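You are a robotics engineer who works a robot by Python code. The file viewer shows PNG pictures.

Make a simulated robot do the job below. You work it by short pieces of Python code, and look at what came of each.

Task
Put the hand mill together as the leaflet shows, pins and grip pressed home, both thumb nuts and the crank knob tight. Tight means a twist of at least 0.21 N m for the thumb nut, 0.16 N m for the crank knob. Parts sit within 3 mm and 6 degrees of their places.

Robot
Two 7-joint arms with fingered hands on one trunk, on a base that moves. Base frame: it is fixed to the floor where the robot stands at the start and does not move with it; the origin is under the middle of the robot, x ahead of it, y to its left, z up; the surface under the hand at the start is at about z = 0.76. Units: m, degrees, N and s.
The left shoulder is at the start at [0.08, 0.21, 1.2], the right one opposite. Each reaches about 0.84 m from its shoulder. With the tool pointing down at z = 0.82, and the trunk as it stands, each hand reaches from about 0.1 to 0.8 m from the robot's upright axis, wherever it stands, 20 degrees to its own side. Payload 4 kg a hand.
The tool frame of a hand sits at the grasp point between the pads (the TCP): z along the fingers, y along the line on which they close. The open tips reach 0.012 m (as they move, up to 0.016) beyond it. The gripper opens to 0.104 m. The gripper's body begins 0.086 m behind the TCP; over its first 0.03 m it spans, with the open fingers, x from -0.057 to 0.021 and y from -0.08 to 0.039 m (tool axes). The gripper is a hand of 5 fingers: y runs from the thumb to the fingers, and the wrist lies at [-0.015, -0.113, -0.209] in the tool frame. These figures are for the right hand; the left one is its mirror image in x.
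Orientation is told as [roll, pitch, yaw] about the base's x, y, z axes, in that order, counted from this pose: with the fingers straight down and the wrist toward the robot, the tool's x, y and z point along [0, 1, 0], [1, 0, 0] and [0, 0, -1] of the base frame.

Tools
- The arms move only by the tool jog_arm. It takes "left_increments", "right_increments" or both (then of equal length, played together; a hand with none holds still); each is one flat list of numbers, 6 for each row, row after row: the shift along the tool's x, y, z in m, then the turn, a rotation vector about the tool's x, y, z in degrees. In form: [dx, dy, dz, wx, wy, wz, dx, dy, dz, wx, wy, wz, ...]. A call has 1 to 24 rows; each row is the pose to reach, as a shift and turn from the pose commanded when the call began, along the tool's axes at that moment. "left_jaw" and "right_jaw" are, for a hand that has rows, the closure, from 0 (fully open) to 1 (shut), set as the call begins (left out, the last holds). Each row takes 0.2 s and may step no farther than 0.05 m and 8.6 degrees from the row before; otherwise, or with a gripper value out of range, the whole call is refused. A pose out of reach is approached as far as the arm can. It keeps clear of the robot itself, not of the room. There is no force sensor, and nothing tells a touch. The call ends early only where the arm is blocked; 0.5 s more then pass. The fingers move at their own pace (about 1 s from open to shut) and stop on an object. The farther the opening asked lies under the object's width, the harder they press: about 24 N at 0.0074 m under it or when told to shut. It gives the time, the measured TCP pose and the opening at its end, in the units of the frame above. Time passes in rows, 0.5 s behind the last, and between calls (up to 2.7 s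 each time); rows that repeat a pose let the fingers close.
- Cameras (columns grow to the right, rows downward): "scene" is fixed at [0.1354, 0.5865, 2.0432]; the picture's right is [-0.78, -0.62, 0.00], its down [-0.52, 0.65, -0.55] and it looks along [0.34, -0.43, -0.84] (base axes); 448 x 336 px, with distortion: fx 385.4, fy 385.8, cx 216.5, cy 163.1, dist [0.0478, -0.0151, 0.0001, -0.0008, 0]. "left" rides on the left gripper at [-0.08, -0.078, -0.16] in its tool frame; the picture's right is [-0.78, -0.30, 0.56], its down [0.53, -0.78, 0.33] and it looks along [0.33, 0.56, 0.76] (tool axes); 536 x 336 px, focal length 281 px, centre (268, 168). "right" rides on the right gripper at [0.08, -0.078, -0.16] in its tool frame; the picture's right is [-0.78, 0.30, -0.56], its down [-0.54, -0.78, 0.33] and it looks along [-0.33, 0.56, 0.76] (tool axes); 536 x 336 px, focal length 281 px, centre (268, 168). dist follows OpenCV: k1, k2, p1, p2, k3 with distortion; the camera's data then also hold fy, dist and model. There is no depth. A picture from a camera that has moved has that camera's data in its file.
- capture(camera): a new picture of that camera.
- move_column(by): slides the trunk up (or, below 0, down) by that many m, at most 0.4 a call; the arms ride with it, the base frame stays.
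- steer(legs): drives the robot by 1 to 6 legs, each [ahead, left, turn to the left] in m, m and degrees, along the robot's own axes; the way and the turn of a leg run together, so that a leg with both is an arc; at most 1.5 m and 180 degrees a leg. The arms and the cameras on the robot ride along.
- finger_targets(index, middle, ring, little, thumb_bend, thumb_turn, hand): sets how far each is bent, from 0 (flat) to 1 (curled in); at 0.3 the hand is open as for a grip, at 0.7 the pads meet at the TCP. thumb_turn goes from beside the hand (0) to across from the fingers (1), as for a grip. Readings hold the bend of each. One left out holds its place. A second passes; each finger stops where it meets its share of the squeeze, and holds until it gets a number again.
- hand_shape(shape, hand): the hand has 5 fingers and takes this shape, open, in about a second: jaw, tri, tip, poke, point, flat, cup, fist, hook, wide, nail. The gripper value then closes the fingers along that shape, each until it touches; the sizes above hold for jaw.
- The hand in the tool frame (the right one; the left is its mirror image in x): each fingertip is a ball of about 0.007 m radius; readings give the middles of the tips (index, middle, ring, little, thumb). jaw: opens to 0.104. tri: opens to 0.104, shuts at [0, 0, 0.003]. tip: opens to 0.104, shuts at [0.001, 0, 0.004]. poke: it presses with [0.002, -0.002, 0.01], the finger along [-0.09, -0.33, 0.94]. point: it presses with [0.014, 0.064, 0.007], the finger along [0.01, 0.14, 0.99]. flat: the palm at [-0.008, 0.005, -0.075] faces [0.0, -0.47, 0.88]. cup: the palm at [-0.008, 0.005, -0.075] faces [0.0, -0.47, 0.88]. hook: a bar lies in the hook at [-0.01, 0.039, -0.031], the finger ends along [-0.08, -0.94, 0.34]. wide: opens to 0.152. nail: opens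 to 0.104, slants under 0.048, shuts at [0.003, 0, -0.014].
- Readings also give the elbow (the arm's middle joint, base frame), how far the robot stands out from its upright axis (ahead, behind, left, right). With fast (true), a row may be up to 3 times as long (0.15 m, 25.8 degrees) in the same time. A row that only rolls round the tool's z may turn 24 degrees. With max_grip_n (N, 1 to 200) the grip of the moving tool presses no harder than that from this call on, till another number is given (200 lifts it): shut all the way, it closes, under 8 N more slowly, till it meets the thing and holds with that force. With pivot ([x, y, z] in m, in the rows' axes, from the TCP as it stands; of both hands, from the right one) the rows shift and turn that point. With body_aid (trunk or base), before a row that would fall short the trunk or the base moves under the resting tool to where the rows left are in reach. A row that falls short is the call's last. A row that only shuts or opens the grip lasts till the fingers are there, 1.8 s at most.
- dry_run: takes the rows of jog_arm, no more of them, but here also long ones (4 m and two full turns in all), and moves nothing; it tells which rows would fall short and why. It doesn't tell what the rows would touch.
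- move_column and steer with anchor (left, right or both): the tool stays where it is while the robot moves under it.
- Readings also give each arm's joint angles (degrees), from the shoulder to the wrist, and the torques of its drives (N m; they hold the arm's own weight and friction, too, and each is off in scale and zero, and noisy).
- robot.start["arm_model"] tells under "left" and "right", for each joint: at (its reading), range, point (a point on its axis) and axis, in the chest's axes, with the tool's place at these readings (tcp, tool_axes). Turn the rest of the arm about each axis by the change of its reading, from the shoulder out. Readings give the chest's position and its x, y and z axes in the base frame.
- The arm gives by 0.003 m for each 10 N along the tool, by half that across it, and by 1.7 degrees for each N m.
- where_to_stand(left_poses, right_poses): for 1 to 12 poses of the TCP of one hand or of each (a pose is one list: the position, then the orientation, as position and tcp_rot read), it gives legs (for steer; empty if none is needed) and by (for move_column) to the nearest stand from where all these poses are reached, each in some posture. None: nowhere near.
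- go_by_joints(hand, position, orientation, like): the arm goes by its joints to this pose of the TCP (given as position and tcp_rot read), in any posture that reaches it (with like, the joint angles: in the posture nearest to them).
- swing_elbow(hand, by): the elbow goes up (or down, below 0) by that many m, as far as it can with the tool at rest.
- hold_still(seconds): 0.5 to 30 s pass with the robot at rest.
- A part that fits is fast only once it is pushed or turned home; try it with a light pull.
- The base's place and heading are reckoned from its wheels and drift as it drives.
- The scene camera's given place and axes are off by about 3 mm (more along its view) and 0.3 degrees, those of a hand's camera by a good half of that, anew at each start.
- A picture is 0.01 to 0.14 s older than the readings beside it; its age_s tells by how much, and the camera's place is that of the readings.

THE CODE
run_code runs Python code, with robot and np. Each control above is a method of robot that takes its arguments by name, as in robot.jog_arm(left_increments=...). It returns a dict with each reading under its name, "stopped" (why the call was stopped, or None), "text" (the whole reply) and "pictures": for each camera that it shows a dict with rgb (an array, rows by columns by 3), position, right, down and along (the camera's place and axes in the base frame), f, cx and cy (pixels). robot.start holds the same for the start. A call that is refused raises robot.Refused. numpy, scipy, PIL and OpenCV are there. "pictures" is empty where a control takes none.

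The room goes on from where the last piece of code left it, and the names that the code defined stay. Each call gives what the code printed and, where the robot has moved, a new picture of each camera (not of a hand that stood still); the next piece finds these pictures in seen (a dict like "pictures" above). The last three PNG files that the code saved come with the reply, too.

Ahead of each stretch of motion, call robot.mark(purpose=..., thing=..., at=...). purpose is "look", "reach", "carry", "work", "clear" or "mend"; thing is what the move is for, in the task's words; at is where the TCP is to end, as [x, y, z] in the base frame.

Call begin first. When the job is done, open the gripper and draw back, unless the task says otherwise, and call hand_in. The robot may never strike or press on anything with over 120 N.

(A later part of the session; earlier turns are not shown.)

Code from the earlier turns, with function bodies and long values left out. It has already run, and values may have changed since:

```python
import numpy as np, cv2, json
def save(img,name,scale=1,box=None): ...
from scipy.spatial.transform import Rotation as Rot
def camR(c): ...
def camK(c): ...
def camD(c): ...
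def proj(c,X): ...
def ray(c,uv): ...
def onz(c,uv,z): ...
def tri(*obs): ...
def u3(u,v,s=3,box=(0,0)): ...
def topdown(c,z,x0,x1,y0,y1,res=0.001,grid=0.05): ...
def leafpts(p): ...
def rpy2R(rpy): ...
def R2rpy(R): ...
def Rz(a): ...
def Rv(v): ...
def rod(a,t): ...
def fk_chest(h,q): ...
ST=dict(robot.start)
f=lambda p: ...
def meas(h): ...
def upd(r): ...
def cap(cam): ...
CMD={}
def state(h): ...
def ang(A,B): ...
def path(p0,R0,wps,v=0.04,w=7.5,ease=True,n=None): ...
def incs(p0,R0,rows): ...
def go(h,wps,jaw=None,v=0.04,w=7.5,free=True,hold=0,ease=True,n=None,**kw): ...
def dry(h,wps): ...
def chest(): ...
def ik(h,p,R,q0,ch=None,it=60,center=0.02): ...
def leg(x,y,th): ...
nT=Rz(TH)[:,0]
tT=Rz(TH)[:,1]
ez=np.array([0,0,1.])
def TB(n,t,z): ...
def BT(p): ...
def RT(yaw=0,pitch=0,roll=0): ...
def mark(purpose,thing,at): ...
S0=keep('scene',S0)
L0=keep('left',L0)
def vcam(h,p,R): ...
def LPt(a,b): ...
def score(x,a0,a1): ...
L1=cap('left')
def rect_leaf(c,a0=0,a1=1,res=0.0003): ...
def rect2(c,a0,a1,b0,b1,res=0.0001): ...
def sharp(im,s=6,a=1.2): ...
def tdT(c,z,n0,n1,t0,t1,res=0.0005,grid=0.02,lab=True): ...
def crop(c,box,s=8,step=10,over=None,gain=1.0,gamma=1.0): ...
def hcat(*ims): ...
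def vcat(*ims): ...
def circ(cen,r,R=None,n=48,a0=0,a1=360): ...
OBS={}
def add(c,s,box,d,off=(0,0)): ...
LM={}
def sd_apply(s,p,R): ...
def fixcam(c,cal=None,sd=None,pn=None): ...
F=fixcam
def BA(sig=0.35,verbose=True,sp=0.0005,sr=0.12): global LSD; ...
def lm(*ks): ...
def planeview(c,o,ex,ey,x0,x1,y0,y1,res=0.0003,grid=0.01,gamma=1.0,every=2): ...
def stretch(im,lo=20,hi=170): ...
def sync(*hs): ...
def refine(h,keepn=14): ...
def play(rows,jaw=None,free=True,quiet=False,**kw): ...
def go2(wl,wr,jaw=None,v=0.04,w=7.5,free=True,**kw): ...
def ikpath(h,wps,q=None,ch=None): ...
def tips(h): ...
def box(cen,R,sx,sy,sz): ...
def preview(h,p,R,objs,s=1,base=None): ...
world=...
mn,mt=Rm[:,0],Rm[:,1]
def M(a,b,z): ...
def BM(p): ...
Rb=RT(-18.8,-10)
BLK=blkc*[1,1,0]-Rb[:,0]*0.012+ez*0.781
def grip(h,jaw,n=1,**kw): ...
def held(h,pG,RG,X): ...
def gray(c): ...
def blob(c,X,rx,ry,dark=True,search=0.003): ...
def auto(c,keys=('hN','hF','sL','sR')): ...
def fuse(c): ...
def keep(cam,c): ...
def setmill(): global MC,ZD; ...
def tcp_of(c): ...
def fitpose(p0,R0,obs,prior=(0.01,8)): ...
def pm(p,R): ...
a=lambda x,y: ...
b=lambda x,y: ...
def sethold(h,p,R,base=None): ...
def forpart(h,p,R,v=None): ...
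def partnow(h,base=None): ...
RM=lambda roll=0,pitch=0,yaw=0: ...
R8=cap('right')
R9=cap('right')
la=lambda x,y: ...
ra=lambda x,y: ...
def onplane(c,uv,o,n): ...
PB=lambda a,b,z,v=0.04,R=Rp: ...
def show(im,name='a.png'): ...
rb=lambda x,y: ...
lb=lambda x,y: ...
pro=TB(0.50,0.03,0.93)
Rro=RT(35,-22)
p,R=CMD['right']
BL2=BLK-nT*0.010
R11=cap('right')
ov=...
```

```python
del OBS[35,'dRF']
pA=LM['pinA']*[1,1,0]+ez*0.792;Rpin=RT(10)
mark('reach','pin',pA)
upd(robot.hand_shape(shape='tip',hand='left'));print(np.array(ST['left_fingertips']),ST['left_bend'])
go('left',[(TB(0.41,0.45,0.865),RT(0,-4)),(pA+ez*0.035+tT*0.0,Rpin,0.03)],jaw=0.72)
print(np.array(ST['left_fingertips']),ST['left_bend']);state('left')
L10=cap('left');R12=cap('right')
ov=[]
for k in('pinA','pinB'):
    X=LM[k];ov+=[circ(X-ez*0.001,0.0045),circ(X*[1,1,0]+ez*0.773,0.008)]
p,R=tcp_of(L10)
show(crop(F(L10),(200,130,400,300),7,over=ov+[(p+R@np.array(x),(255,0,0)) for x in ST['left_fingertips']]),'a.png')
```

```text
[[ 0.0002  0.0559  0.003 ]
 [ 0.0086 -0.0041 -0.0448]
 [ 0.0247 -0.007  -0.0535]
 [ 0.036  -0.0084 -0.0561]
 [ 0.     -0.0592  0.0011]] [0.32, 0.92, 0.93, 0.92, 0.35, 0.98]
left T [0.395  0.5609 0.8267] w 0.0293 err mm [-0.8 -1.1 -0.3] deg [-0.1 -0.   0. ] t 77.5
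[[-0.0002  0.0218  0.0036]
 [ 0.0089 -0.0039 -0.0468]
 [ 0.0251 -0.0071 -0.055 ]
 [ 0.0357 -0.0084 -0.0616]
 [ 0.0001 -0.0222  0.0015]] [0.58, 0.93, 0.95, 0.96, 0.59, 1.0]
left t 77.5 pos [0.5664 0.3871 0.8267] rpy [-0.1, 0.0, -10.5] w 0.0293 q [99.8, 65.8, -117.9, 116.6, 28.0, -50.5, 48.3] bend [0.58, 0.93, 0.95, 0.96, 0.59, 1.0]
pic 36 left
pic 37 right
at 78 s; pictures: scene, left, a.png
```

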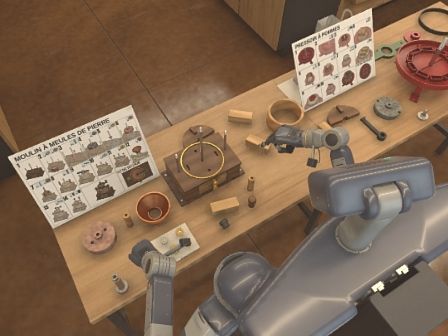

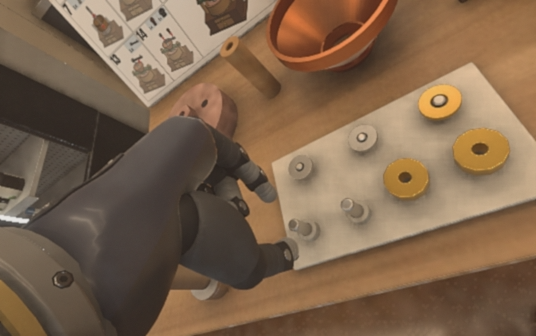

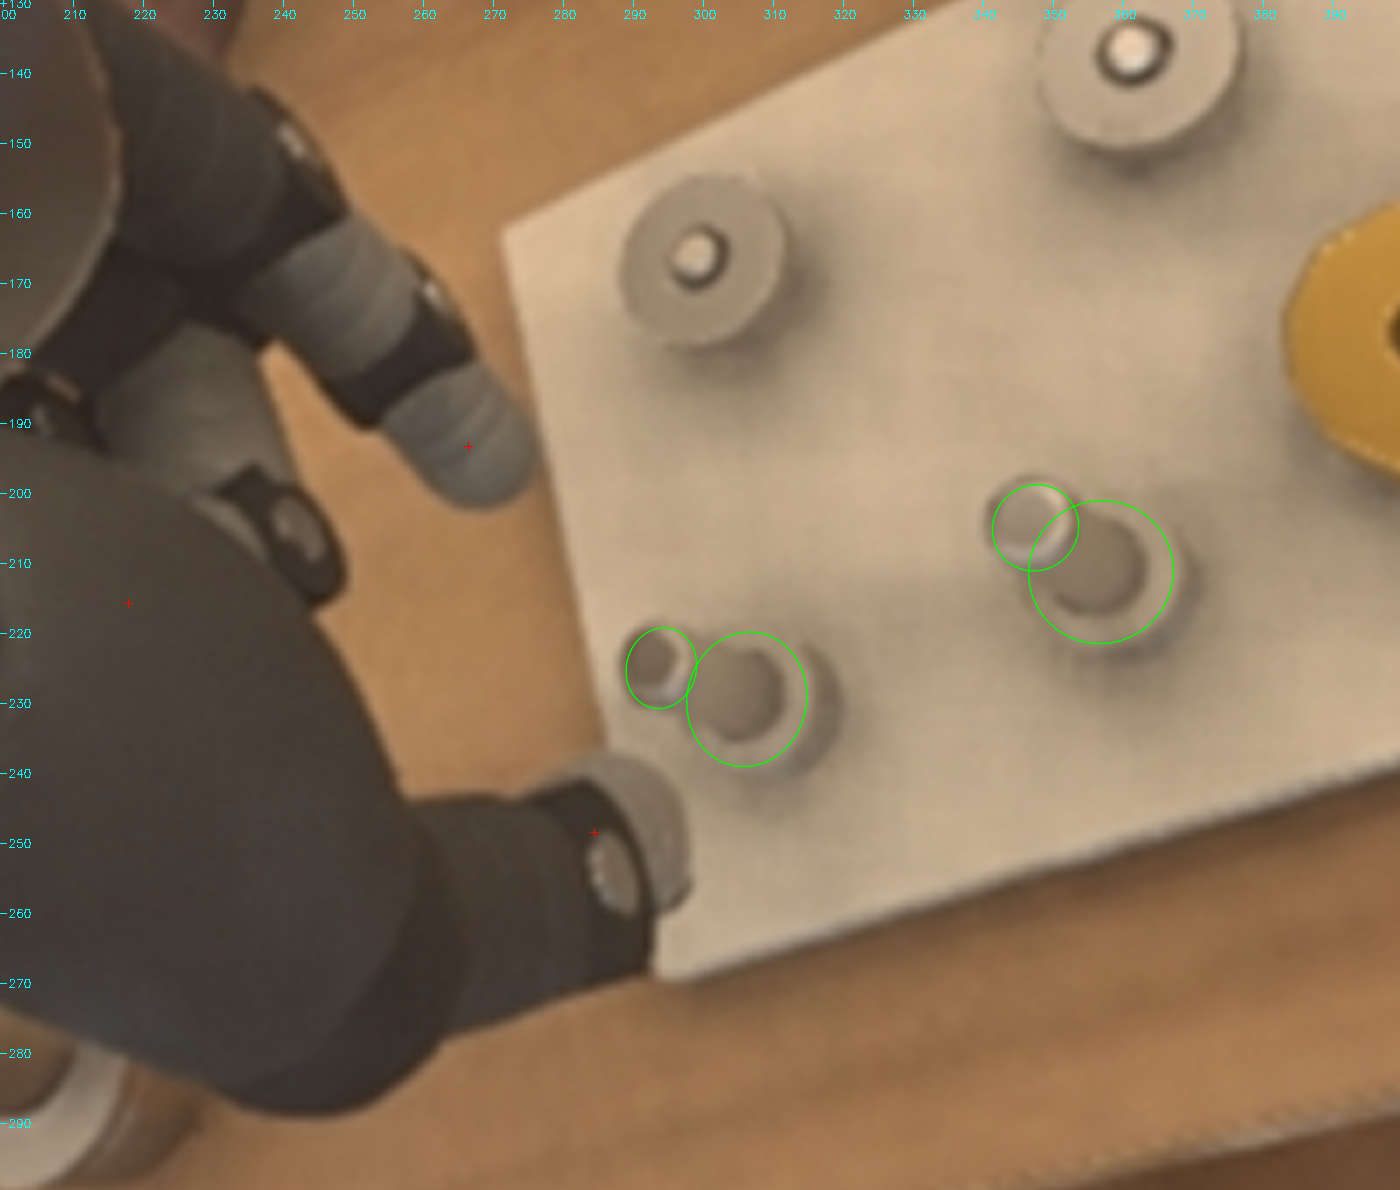

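```python
add(L10,7,(200,130),dict(pinA=(655,665),pinB=(1027,522),w1=(697,255),w2=(1131,49),m1=(502,233),m4=(665,983)))
BA(sp=0.0005,sr=0.08,verbose=False);setmill();lm('pinA','pinB')
def offs(c):
    """true TCP minus commanded TCP at picture c"""
    return tcp_of(c)[0]-CMD[c['cam']][0]
print('offs',BT(offs(L10)))
pA=LM['pinA']*[1,1,0]+ez*0.7915-offs(L10)*0.6
go('left',[(pA,Rpin)],v=0.015,jaw=0.78)
grip('left',1,n=3,max_grip_n=16)
L11=cap('left')
mark('carry','pin',M(-0.0496,0,0.868))
go('left',[(pA+ez*0.016,Rpin,0.008),(pA+ez*0.04,Rpin,0.02)])
L12=cap('left');print(np.array(ST['left_fingertips'])[[0,4]],ST['left_width'])
show(hcat(crop(F(L11),(235,170,335,280),9),crop(F(L12),(235,170,335,280),9)),'a.png')
```

```text
big 2 bLN [-0.  1.]
rms px 0.22211094378982557 prior rms 0.41196652352764496
mill [0.6295 0.2409 0.8534]
pinA [0.3961 0.5627 0.7946] [0.7 0.9 1.2]
pinB [0.3968 0.5178 0.7948] [0.7 0.8 1.1]
offs [-0.001  -0.0004 -0.0001]
left T [0.3955 0.5625 0.7918] w 0.0225 err mm [-1.1 -0.4  0.2] deg [-0.1 -0.   0. ] t 78.8
left grip w 0.0056 bend [0.68, 0.99, 1.0, 1.0, 0.67, 1.0] err [-0.9 -0.5  0.4] t 80.7
[[-0.001   0.0082  0.0034]
 [ 0.0089 -0.0031 -0.0563]
 [ 0.0243 -0.0077 -0.0632]
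 [ 0.0361 -0.0071 -0.0693]
 [-0.0002 -0.0114  0.0018]]
pic 38 left
left T [0.3965 0.5628 0.8316] w 0.0061 err mm [-0.2 -0.2  0. ] deg [0. 0. 0.] t 82.1
pic 39 left
[[-0.001   0.0082  0.0034]
 [-0.0012 -0.0103  0.0024]] 0.0061
at 82 s; pictures: scene, left, a.png
```

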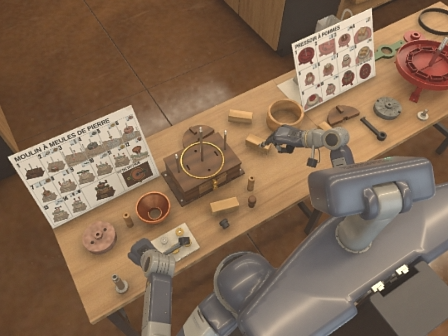

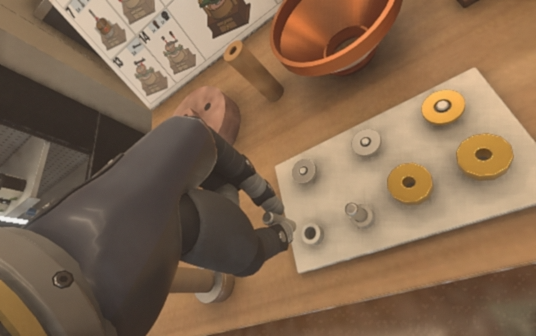

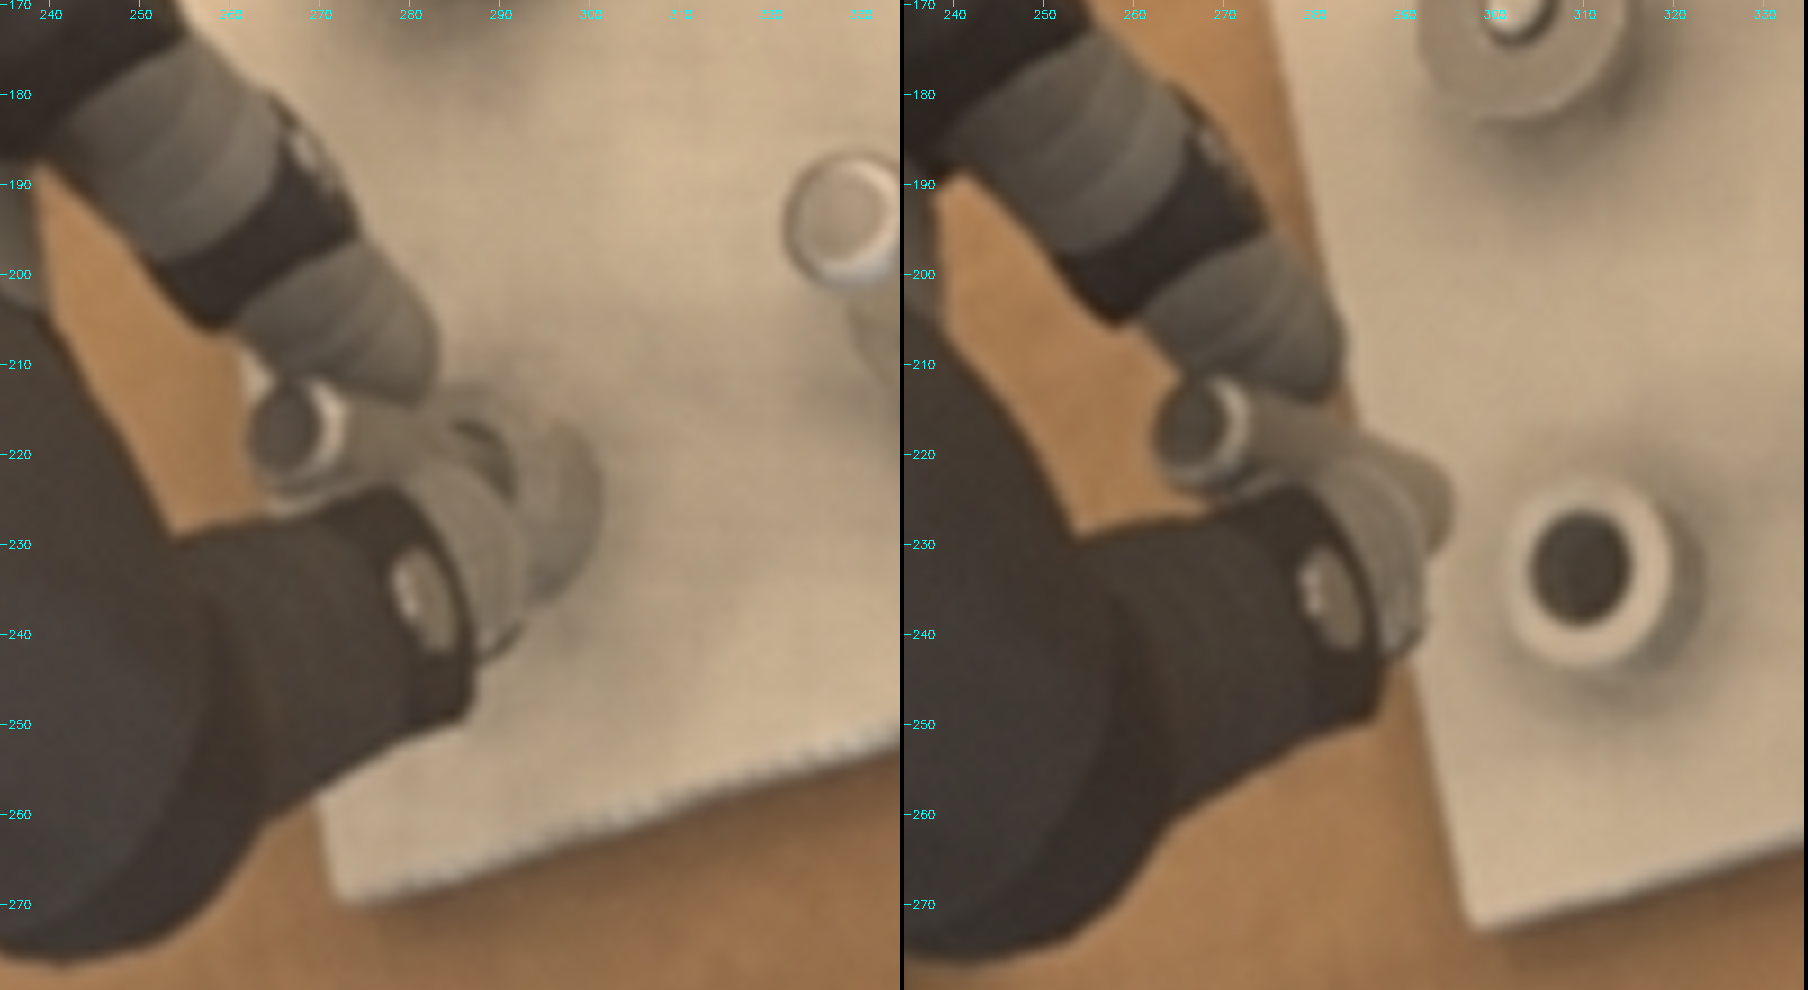

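```python
RpN=RT(60);hN=LM['hN'].copy();hF=LM['hF'].copy()
wp=[(TB(0.43,0.50,0.895),RT(20)),(TB(0.52,0.31,0.92),RT(45)),(hN+ez*0.052-nT*0.004,RpN,0.03),(hN+ez*0.0365,RpN,0.015)]
ikpath('left',wp);r=dry('left',wp)
assert 'every row is in reach' in r['text']
go('left',wp);state('left')
L13=cap('left');R13=cap('right')
def pinmodel(pb,ax=ez,L=0.031,r=0.0045):
    Q=Rot.align_vectors([ax],[ez])[0].as_matrix();return [circ(pb,r,Q),circ(pb+ax*L,r,Q)]
pb=CMD['left'][0]-ez*0.028
ov=pinmodel(pb)+[(circ(hN,0.0048),(255,255,0))]
u=proj(F(R13),hN+ez*0.015)
show(hcat(crop(F(L13),(245,185,335,275),10,over=ov),crop(F(R13),(u[0]-40,u[1]-45,u[0]+40,u[1]+35),11,over=ov)),'a.png')
```

```text
left [0.43  0.5   0.895] [  75.   76. -108.  122.   32.  -73.   78.] err 0.0 0.0 elbow [0.14 0.72 1.13]
left [0.52 0.31 0.92] [  15.   87. -101.   89.   55.  -98.  121.] err 0.1 0.0 elbow [0.37 0.53 1.19]
left [0.5758 0.2402 0.9054] [  -8.   88. -108.   55.   68.  -95.  124.] err 0.0 0.0 elbow [0.39 0.41 1.2 ]
left [0.5798 0.2402 0.8899] [  -8.   86. -107.   53.   66.  -94.  124.] err 0.0 0.0 elbow [0.38 0.41 1.18]
every row is in reach
left fingertips at the last pose, as now bent (base frame): [[0.633, 0.027, 0.886], [0.619, 0.027, 0.949], [0.607, 0.039, 0.956], [0.598, 0.047, 0.96], [0.618, 0.014, 0.888]]
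left T [0.5807 0.24   0.8886] w 0.004 err mm [ 0.9 -0.2 -1.3] deg [ 0.   0.  -0.4] t 85.9
left t 85.9 pos [0.628  0.0214 0.8886] rpy [0.0, 0.0, 39.1] w 0.004 q [-8.1, 67.6, -69.9, 54.4, 26.1, -107.6, 111.1] bend [0.67, 1.0, 1.0, 1.0, 0.68, 1.0]
pic 40 left
pic 41 right
at 86 s; pictures: scene, left, a.png
```

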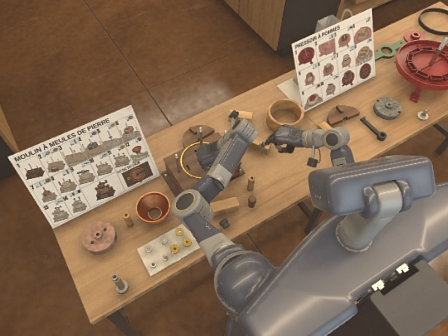

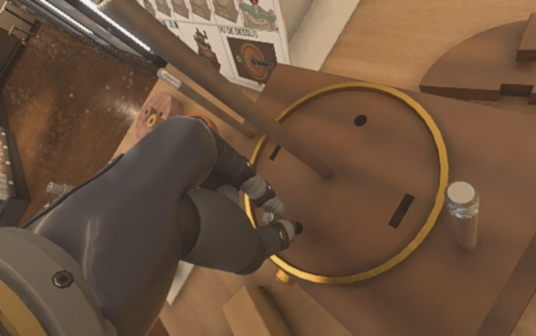

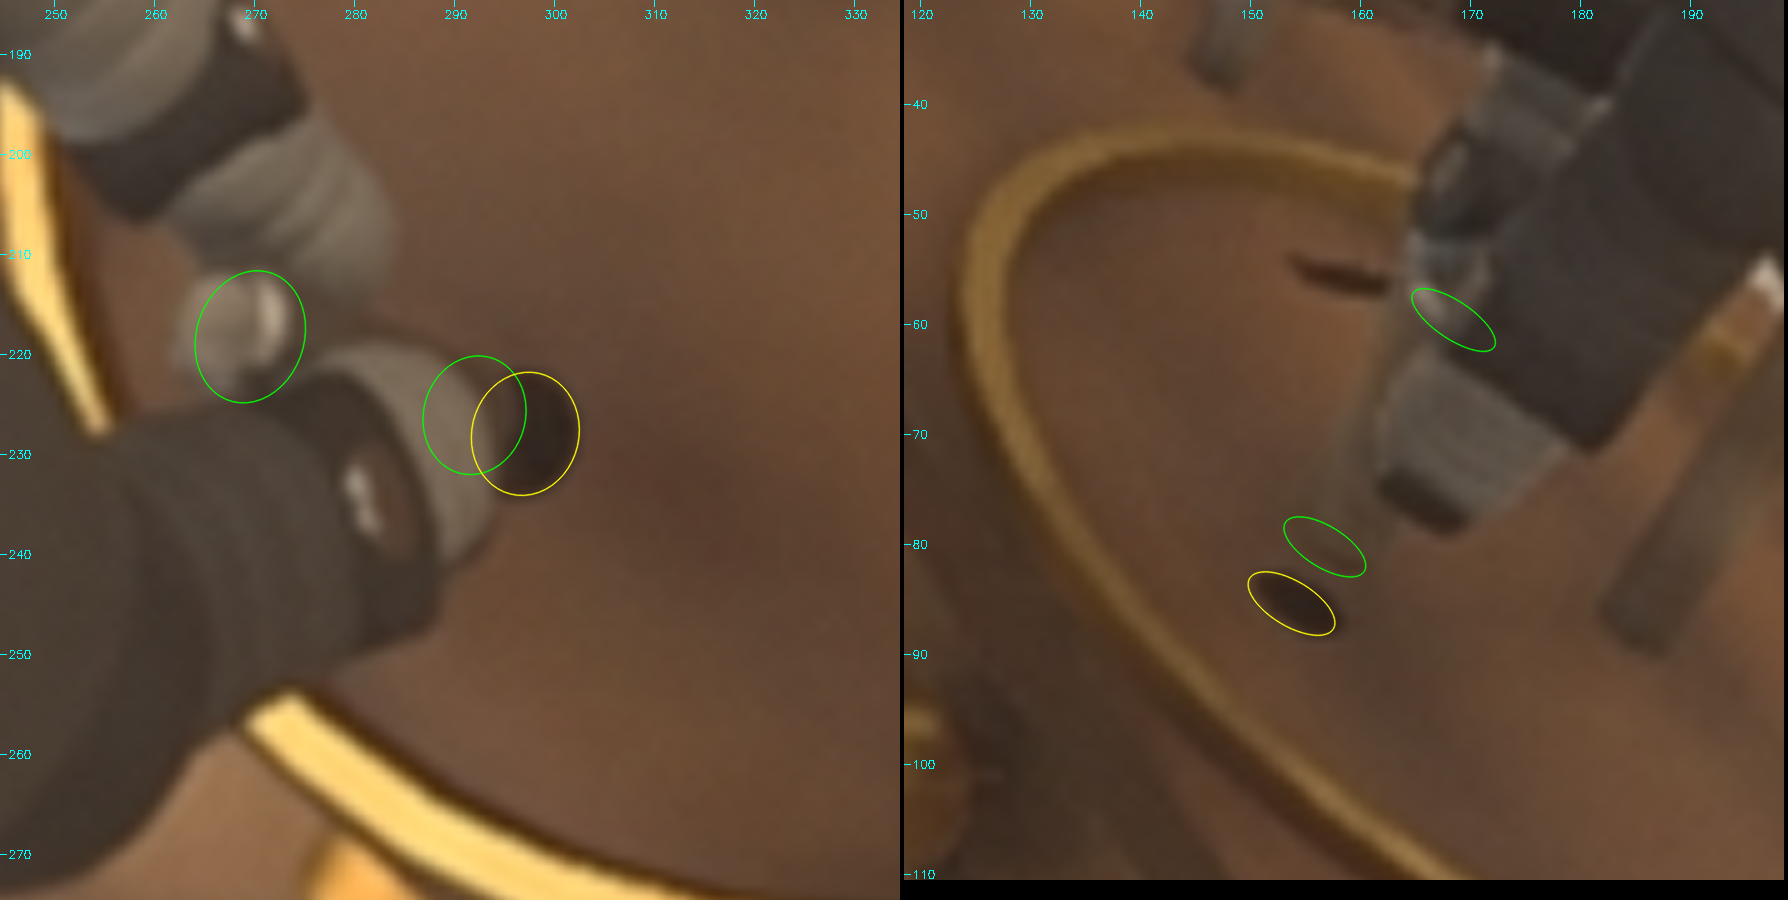

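```python
print(np.array(ST['left_fingertips'])[[0,4]])
auto(L13,('hF','sR'));auto(R13,('hN','sR'));BA(sp=0.0005,sr=0.08,verbose=False);setmill();hN=LM['hN'].copy();hF=LM['hF'].copy()
def chroma(c,blur=0.6,lo=None,hi=None,box=None):
    f=cv2.GaussianBlur(c['rgb'].astype(np.float32),(0,0),blur)+4
    g=np.log(f[...,0]/f[...,1])+0.5*np.log(f[...,0]/f[...,2])
    s=g if box is None else g[int(box[1]):int(box[3]),int(box[0]):int(box[2])]
    lo,hi=np.percentile(s,[2,98]);o=dict(c);o['rgb']=np.repeat(np.clip((hi-g)/(hi-lo)*255,0,255).astype(np.uint8)[...,None],3,2);return o
def enh(c,box,p=(1,97)):
    s=c['rgb'][int(max(0,box[1])):int(box[3]),int(max(0,box[0])):int(box[2])].reshape(-1,3);lo,hi=np.percentile(s,p,axis=0)
    o=dict(c);o['rgb']=np.clip((c['rgb']-lo)/(hi-lo)*255,0,255).astype(np.uint8);return o
ov=pinmodel(pb)+[(circ(hN,0.0048),(255,255,0))]
b1=(258,200,312,250);b2=(140,52,185,95)
show(vcat(hcat(crop(enh(F(L13),b1,(1,92)),b1,14),crop(chroma(F(L13),box=b1),b1,14,over=ov)),hcat(crop(enh(F(R13),b2),b2,16),crop(chroma(F(R13),box=b2),b2,16,over=ov))))
```

```text
[[-0.001   0.0082  0.0034]
 [-0.0018 -0.0103  0.0028]]
40 hF [359.9 120.1] off mm [-0.6  0.1  0. ] contrast 45 area 0.96 was None
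40 sR [401.  210.4] off mm [-0.9  0.4  0. ] contrast 41 area 1.04 was None
41 hN [154.7  85.4] off mm [ 1.3 -0.   0. ] contrast 30 area 0.91 was None
41 sR [209.9 120.4] off mm [ 0.8 -0.3  0. ] contrast 45 area 0.94 was None
 big 2 bLN [-0.1  1. ]
rms px 0.22122599548215363 prior rms 0.4082009538736654
mill [0.6292 0.2407 0.8534]
at 86 s; pictures: a.png
```

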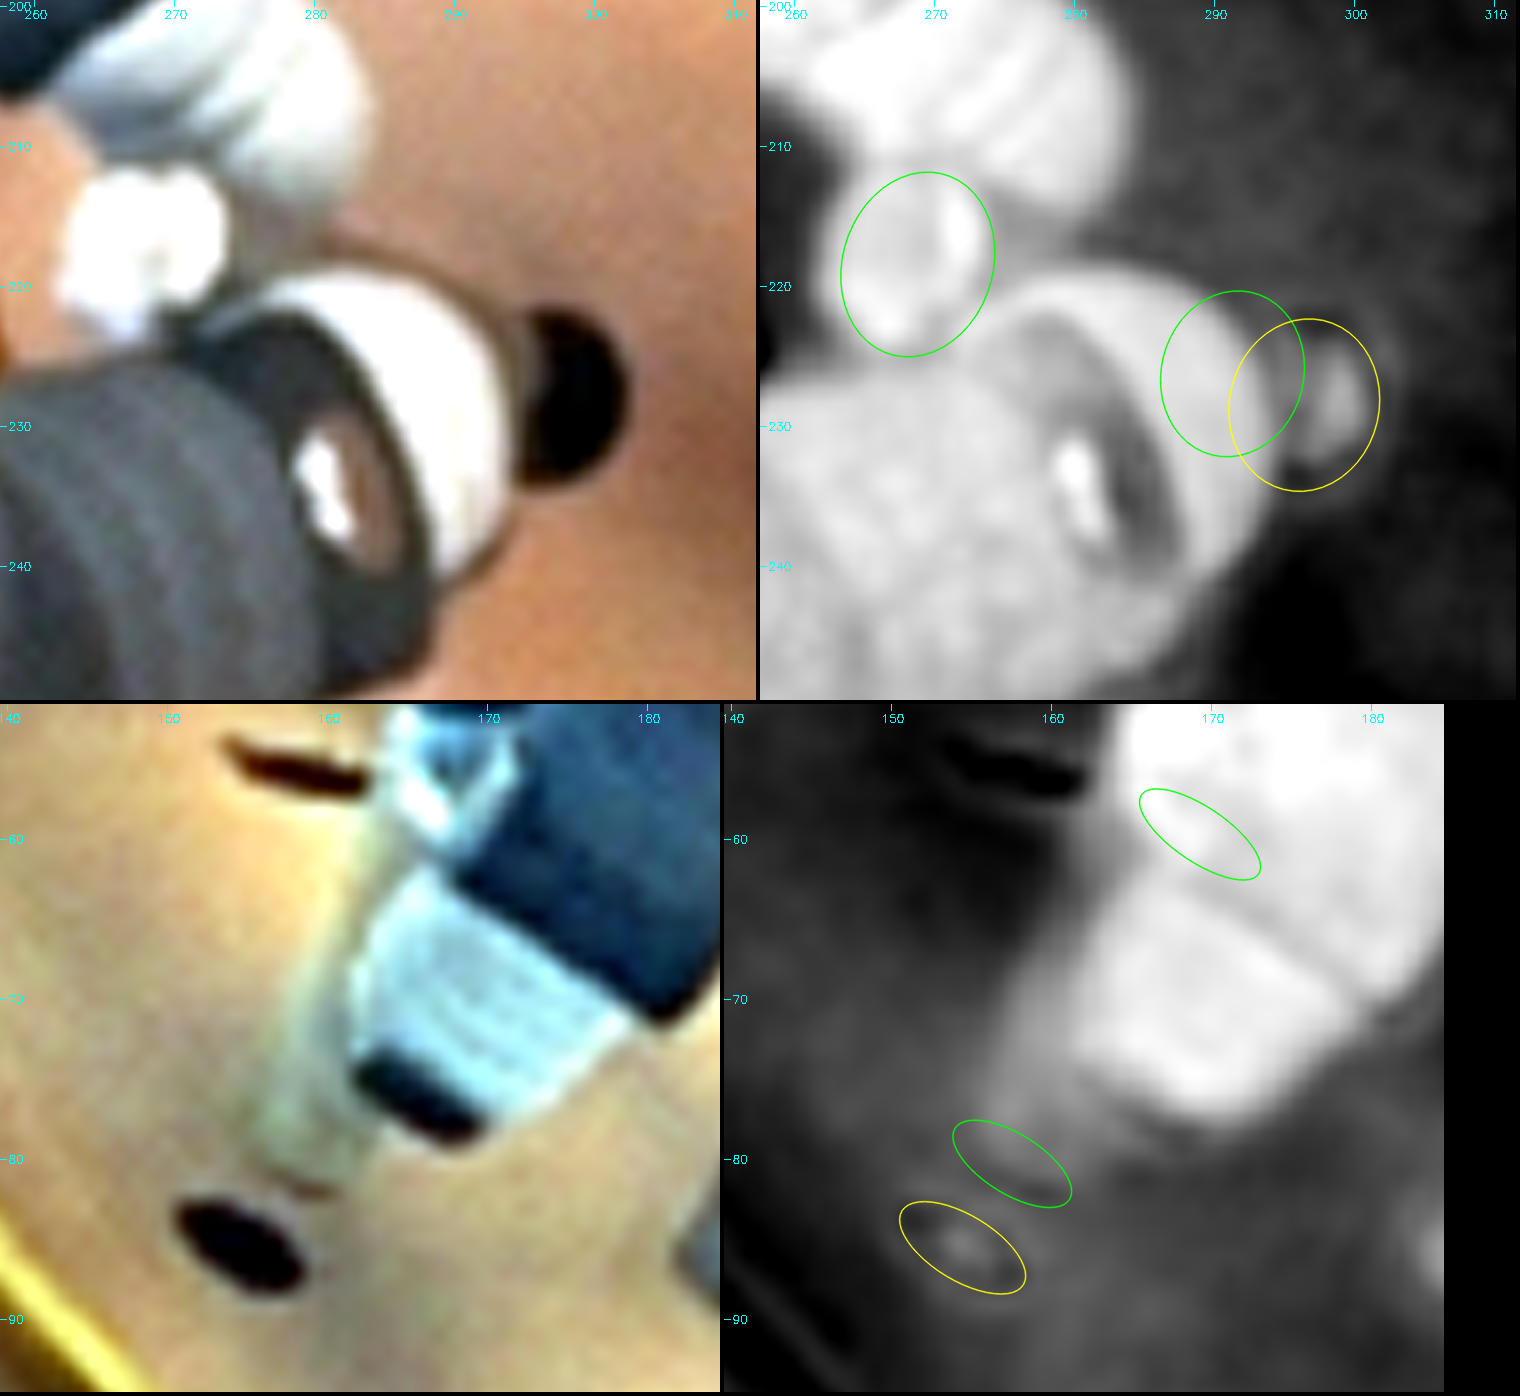

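```python
top,e1=tri((F(L13),(268,217.7)),(F(R13),(167.3,57.6)));bot,e2=tri((F(L13),(290.6,226.0)),(F(R13),(158.6,79.3)))
print(BT(top-hN)*1000,e1,BT(bot-hN)*1000,e2,'tcp',BT(tcp_of(L13)[0]-hN)*1000,BT(CMD['left'][0]-hN)*1000)
ax=(top-bot)/np.linalg.norm(top-bot);print(np.degrees(BT(ax)[:2]))
```

```text
[-0.1996  2.4584 38.7455] [[-1.4, -0.3], [0.4, 0.9]] [ 0.428  -0.4465 10.2611] [[-0.1, -0.0], [0.0, 0.0]] tcp [ 1.2288  0.6323 35.0172] [ 0.3026  0.1497 36.2684]
[-1.2557  5.8116]
at 86 s; pictures: none, as the robot has not moved
```

```python
axp=ez+tT*0.045-nT*0.015;axp/=np.linalg.norm(axp)
sethold('left',bot,Rot.align_vectors([axp],[ez])[0].as_matrix())
mark('work','pin',forpart('left',hN-ez*0.011,np.eye(3))[0])
go('left',[forpart('left',hN+ez*0.003,np.eye(3),0.005),forpart('left',hN-ez*0.005,np.eye(3),0.003)],free=False)
L14=cap('left');R14=cap('right');print(np.array(ST['left_fingertips'])[[0,4]],ST['left_width'],ST['left_joint torques'])
ov=pinmodel(hN-ez*0.005)+[(circ(hN,0.0048),(255,255,0))]
b1=(245,195,315,255);b2=(135,52,190,100)
show(hcat(crop(enh(F(L14),b1,(1,99)),b1,12,over=ov),crop(enh(F(R14),b2),b2,15,over=ov)))
```

```text
left T [0.5798 0.2389 0.8783] w 0.006 err mm [-0.1 -0.6  3.9] deg [-0.  -0.4  0. ] t 87.6
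pic 42 left
pic 43 right
[[-0.0045  0.0038  0.0022]
 [-0.0009 -0.0057  0.001 ]] 0.006 [-0.55, 15.02, 1.84, 0.97, -0.65, -0.39, -0.03]
at 88 s; pictures: scene, left, a.png
```

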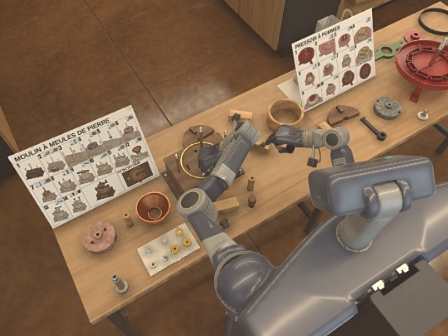

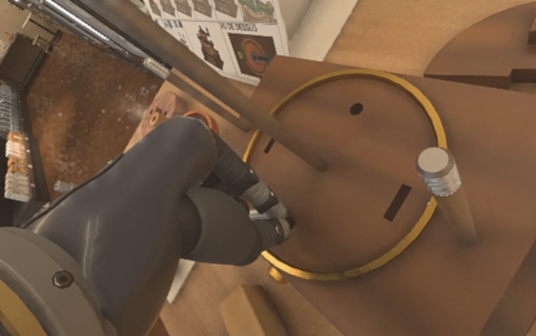

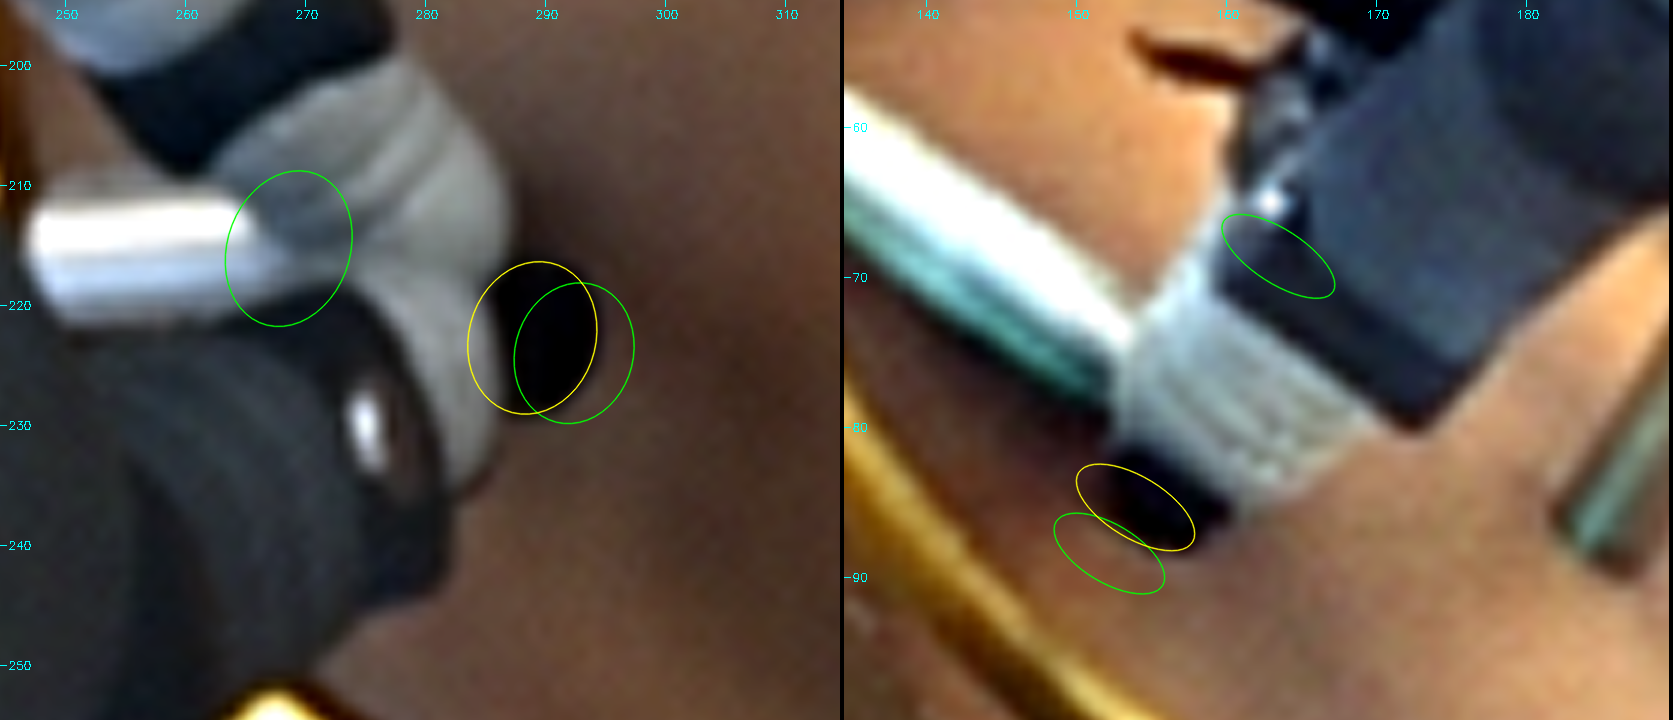

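```python
L15=cap('left');R15=cap('right');S2=cap('scene');state('left');print(np.array(ST['left_fingertips']))
show(vcat(hcat(crop(L14,(200,160,360,300),5,gamma=0.7),crop(L15,(200,160,360,300),5,gamma=0.7)),hcat(crop(R14,(60,20,220,160),5,gamma=0.7),crop(R15,(60,20,220,160),5,gamma=0.7))))
```

```text
pic 44 left
pic 45 right
pic 46 scene
left t 87.6 pos [0.6267 0.0207 0.8783] rpy [1.7, -2.0, 39.5] w 0.006 q [-10.8, 67.4, -70.7, 50.2, 25.3, -107.3, 111.0] bend [0.71, 1.0, 1.0, 1.0, 0.68, 1.0]
[[-0.0045  0.0038  0.0022]
 [ 0.0089 -0.0022 -0.0587]
 [ 0.0249 -0.0043 -0.0662]
 [ 0.0379 -0.0056 -0.0702]
 [-0.0009 -0.0057  0.001 ]]
at 88 s; pictures: a.png
```

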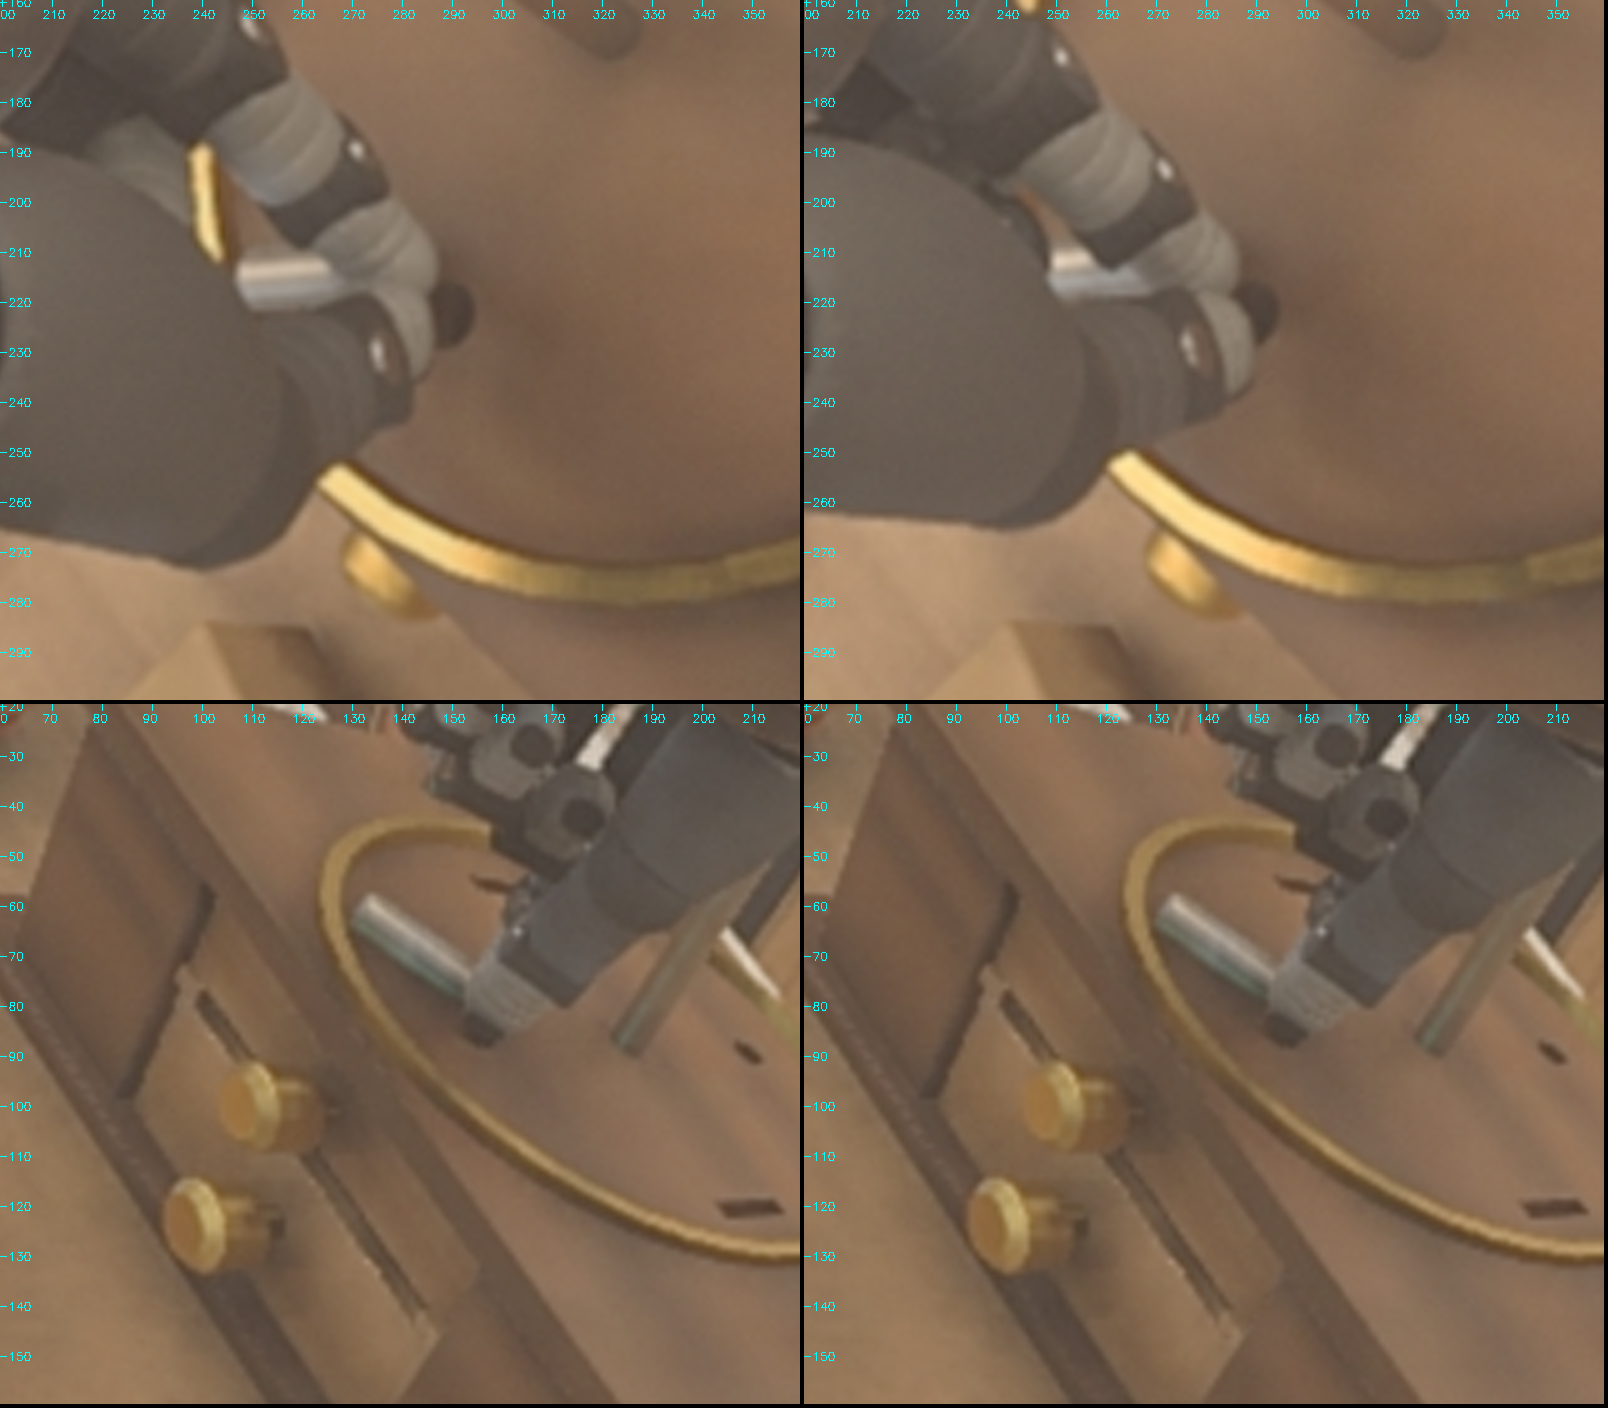

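```python
X,e=tri((F(L14),(249,215.7)),(F(R14),(132,61.5)));print(BM(X),e)
print(BM(onz(F(L14),(270,214.5),0.858)),BM(onz(F(R14),(153,75.5),0.858)))
print(L14['age_s'],L15['age_s'],R14['age_s'],R15['age_s'])
for c in(L10,):
    print('pin dia',[np.linalg.norm(onz(F(L11),(322,194),0.794)-onz(F(L11),(336,194),0.794))])
show(crop(L11,(310,175,365,225),16),'a.png')
show(hcat(crop(L12,(295,215,330,250),20),crop(L13,(345,105,380,135),20,gamma=0.6)),'b.png')
```

```text
[-0.0637  0.0316  0.8596] [[0.6, 0.2], [-0.1, -0.5]]
[-0.0527  0.0156  0.858 ] [-0.0457  0.012   0.858 ]
0.028 0.028 0.054 0.054
pin dia [np.float64(0.009183217618914441)]
at 88 s; pictures: a.png, b.png
```

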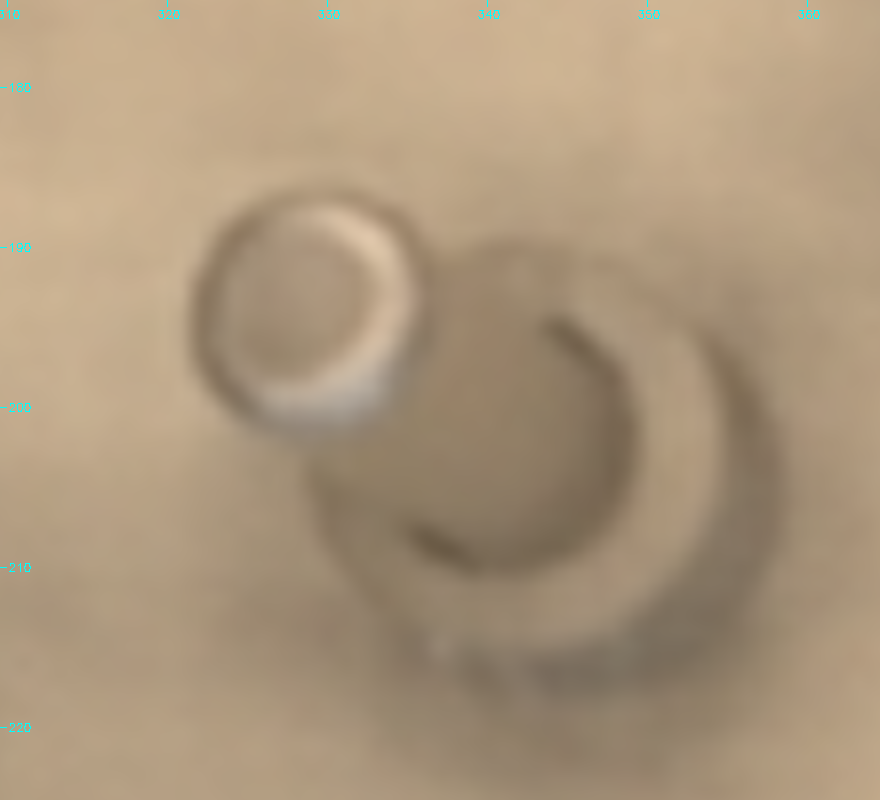

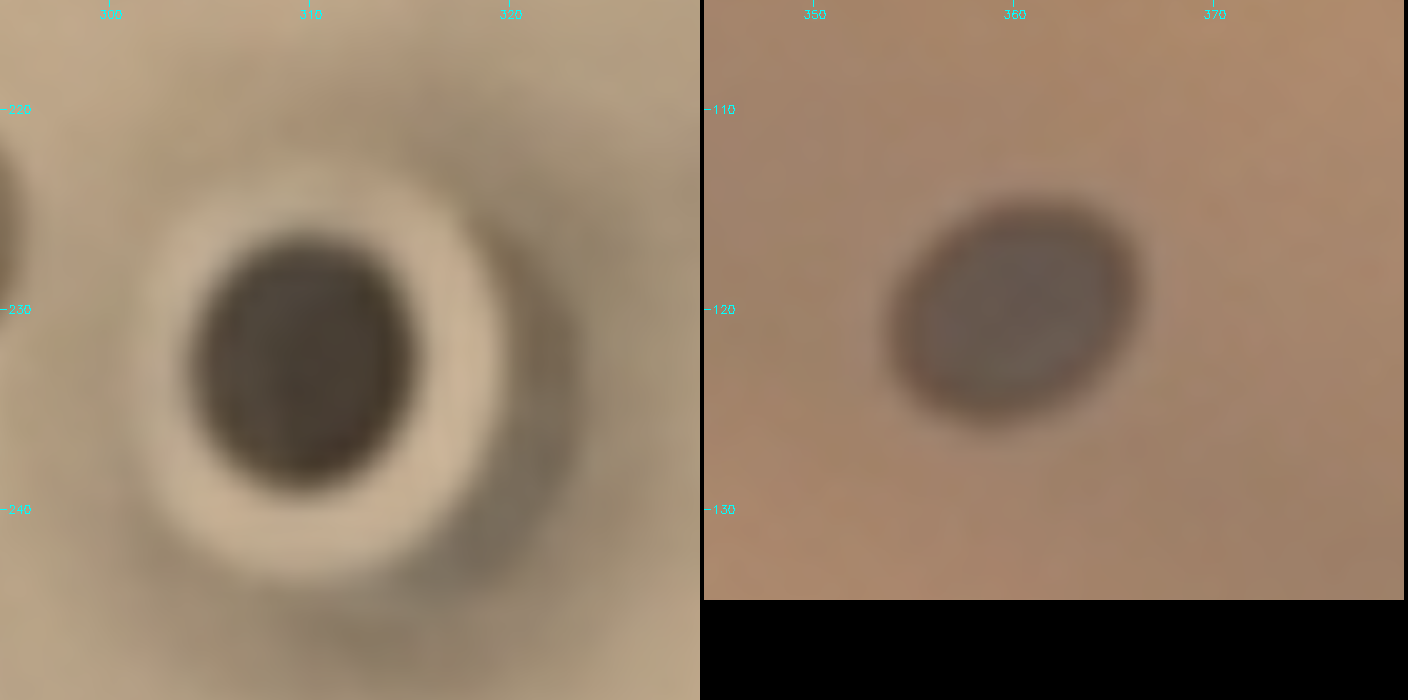

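```python
mark('clear','pin',hN+ez*0.07-nT*0.03+tT*0.03)
go('left',[(hN+ez*0.05-nT*0.005,RT(58),0.02),(hN+ez*0.075-nT*0.05+tT*0.07,RT(40))],jaw=0.72)
upd(robot.hand_shape(shape='tri',hand='left'));print(np.array(ST['left_fingertips']),ST['left_bend'])
L16=cap('left');R16=cap('right')
show(hcat(crop(F(L16),(260,100,480,300),4,20,gamma=0.7),crop(F(R16),(100,20,260,160),6,20,gamma=0.7)))
```

```text
left T [0.5283 0.3104 0.9288] w 0.0278 err mm [-1.3  0.3  0.4] deg [ 0.1 -0.1 -0. ] t 89.9
[[-0.0086  0.058   0.003 ]
 [ 0.0079  0.0511  0.0042]
 [ 0.0248 -0.0063 -0.055 ]
 [ 0.0364 -0.0083 -0.0619]
 [ 0.0009 -0.0592  0.0025]] [0.3, 0.36, 0.95, 0.96, 0.35, 0.98]
pic 47 left
pic 48 right
at 91 s; pictures: scene, left, a.png
```

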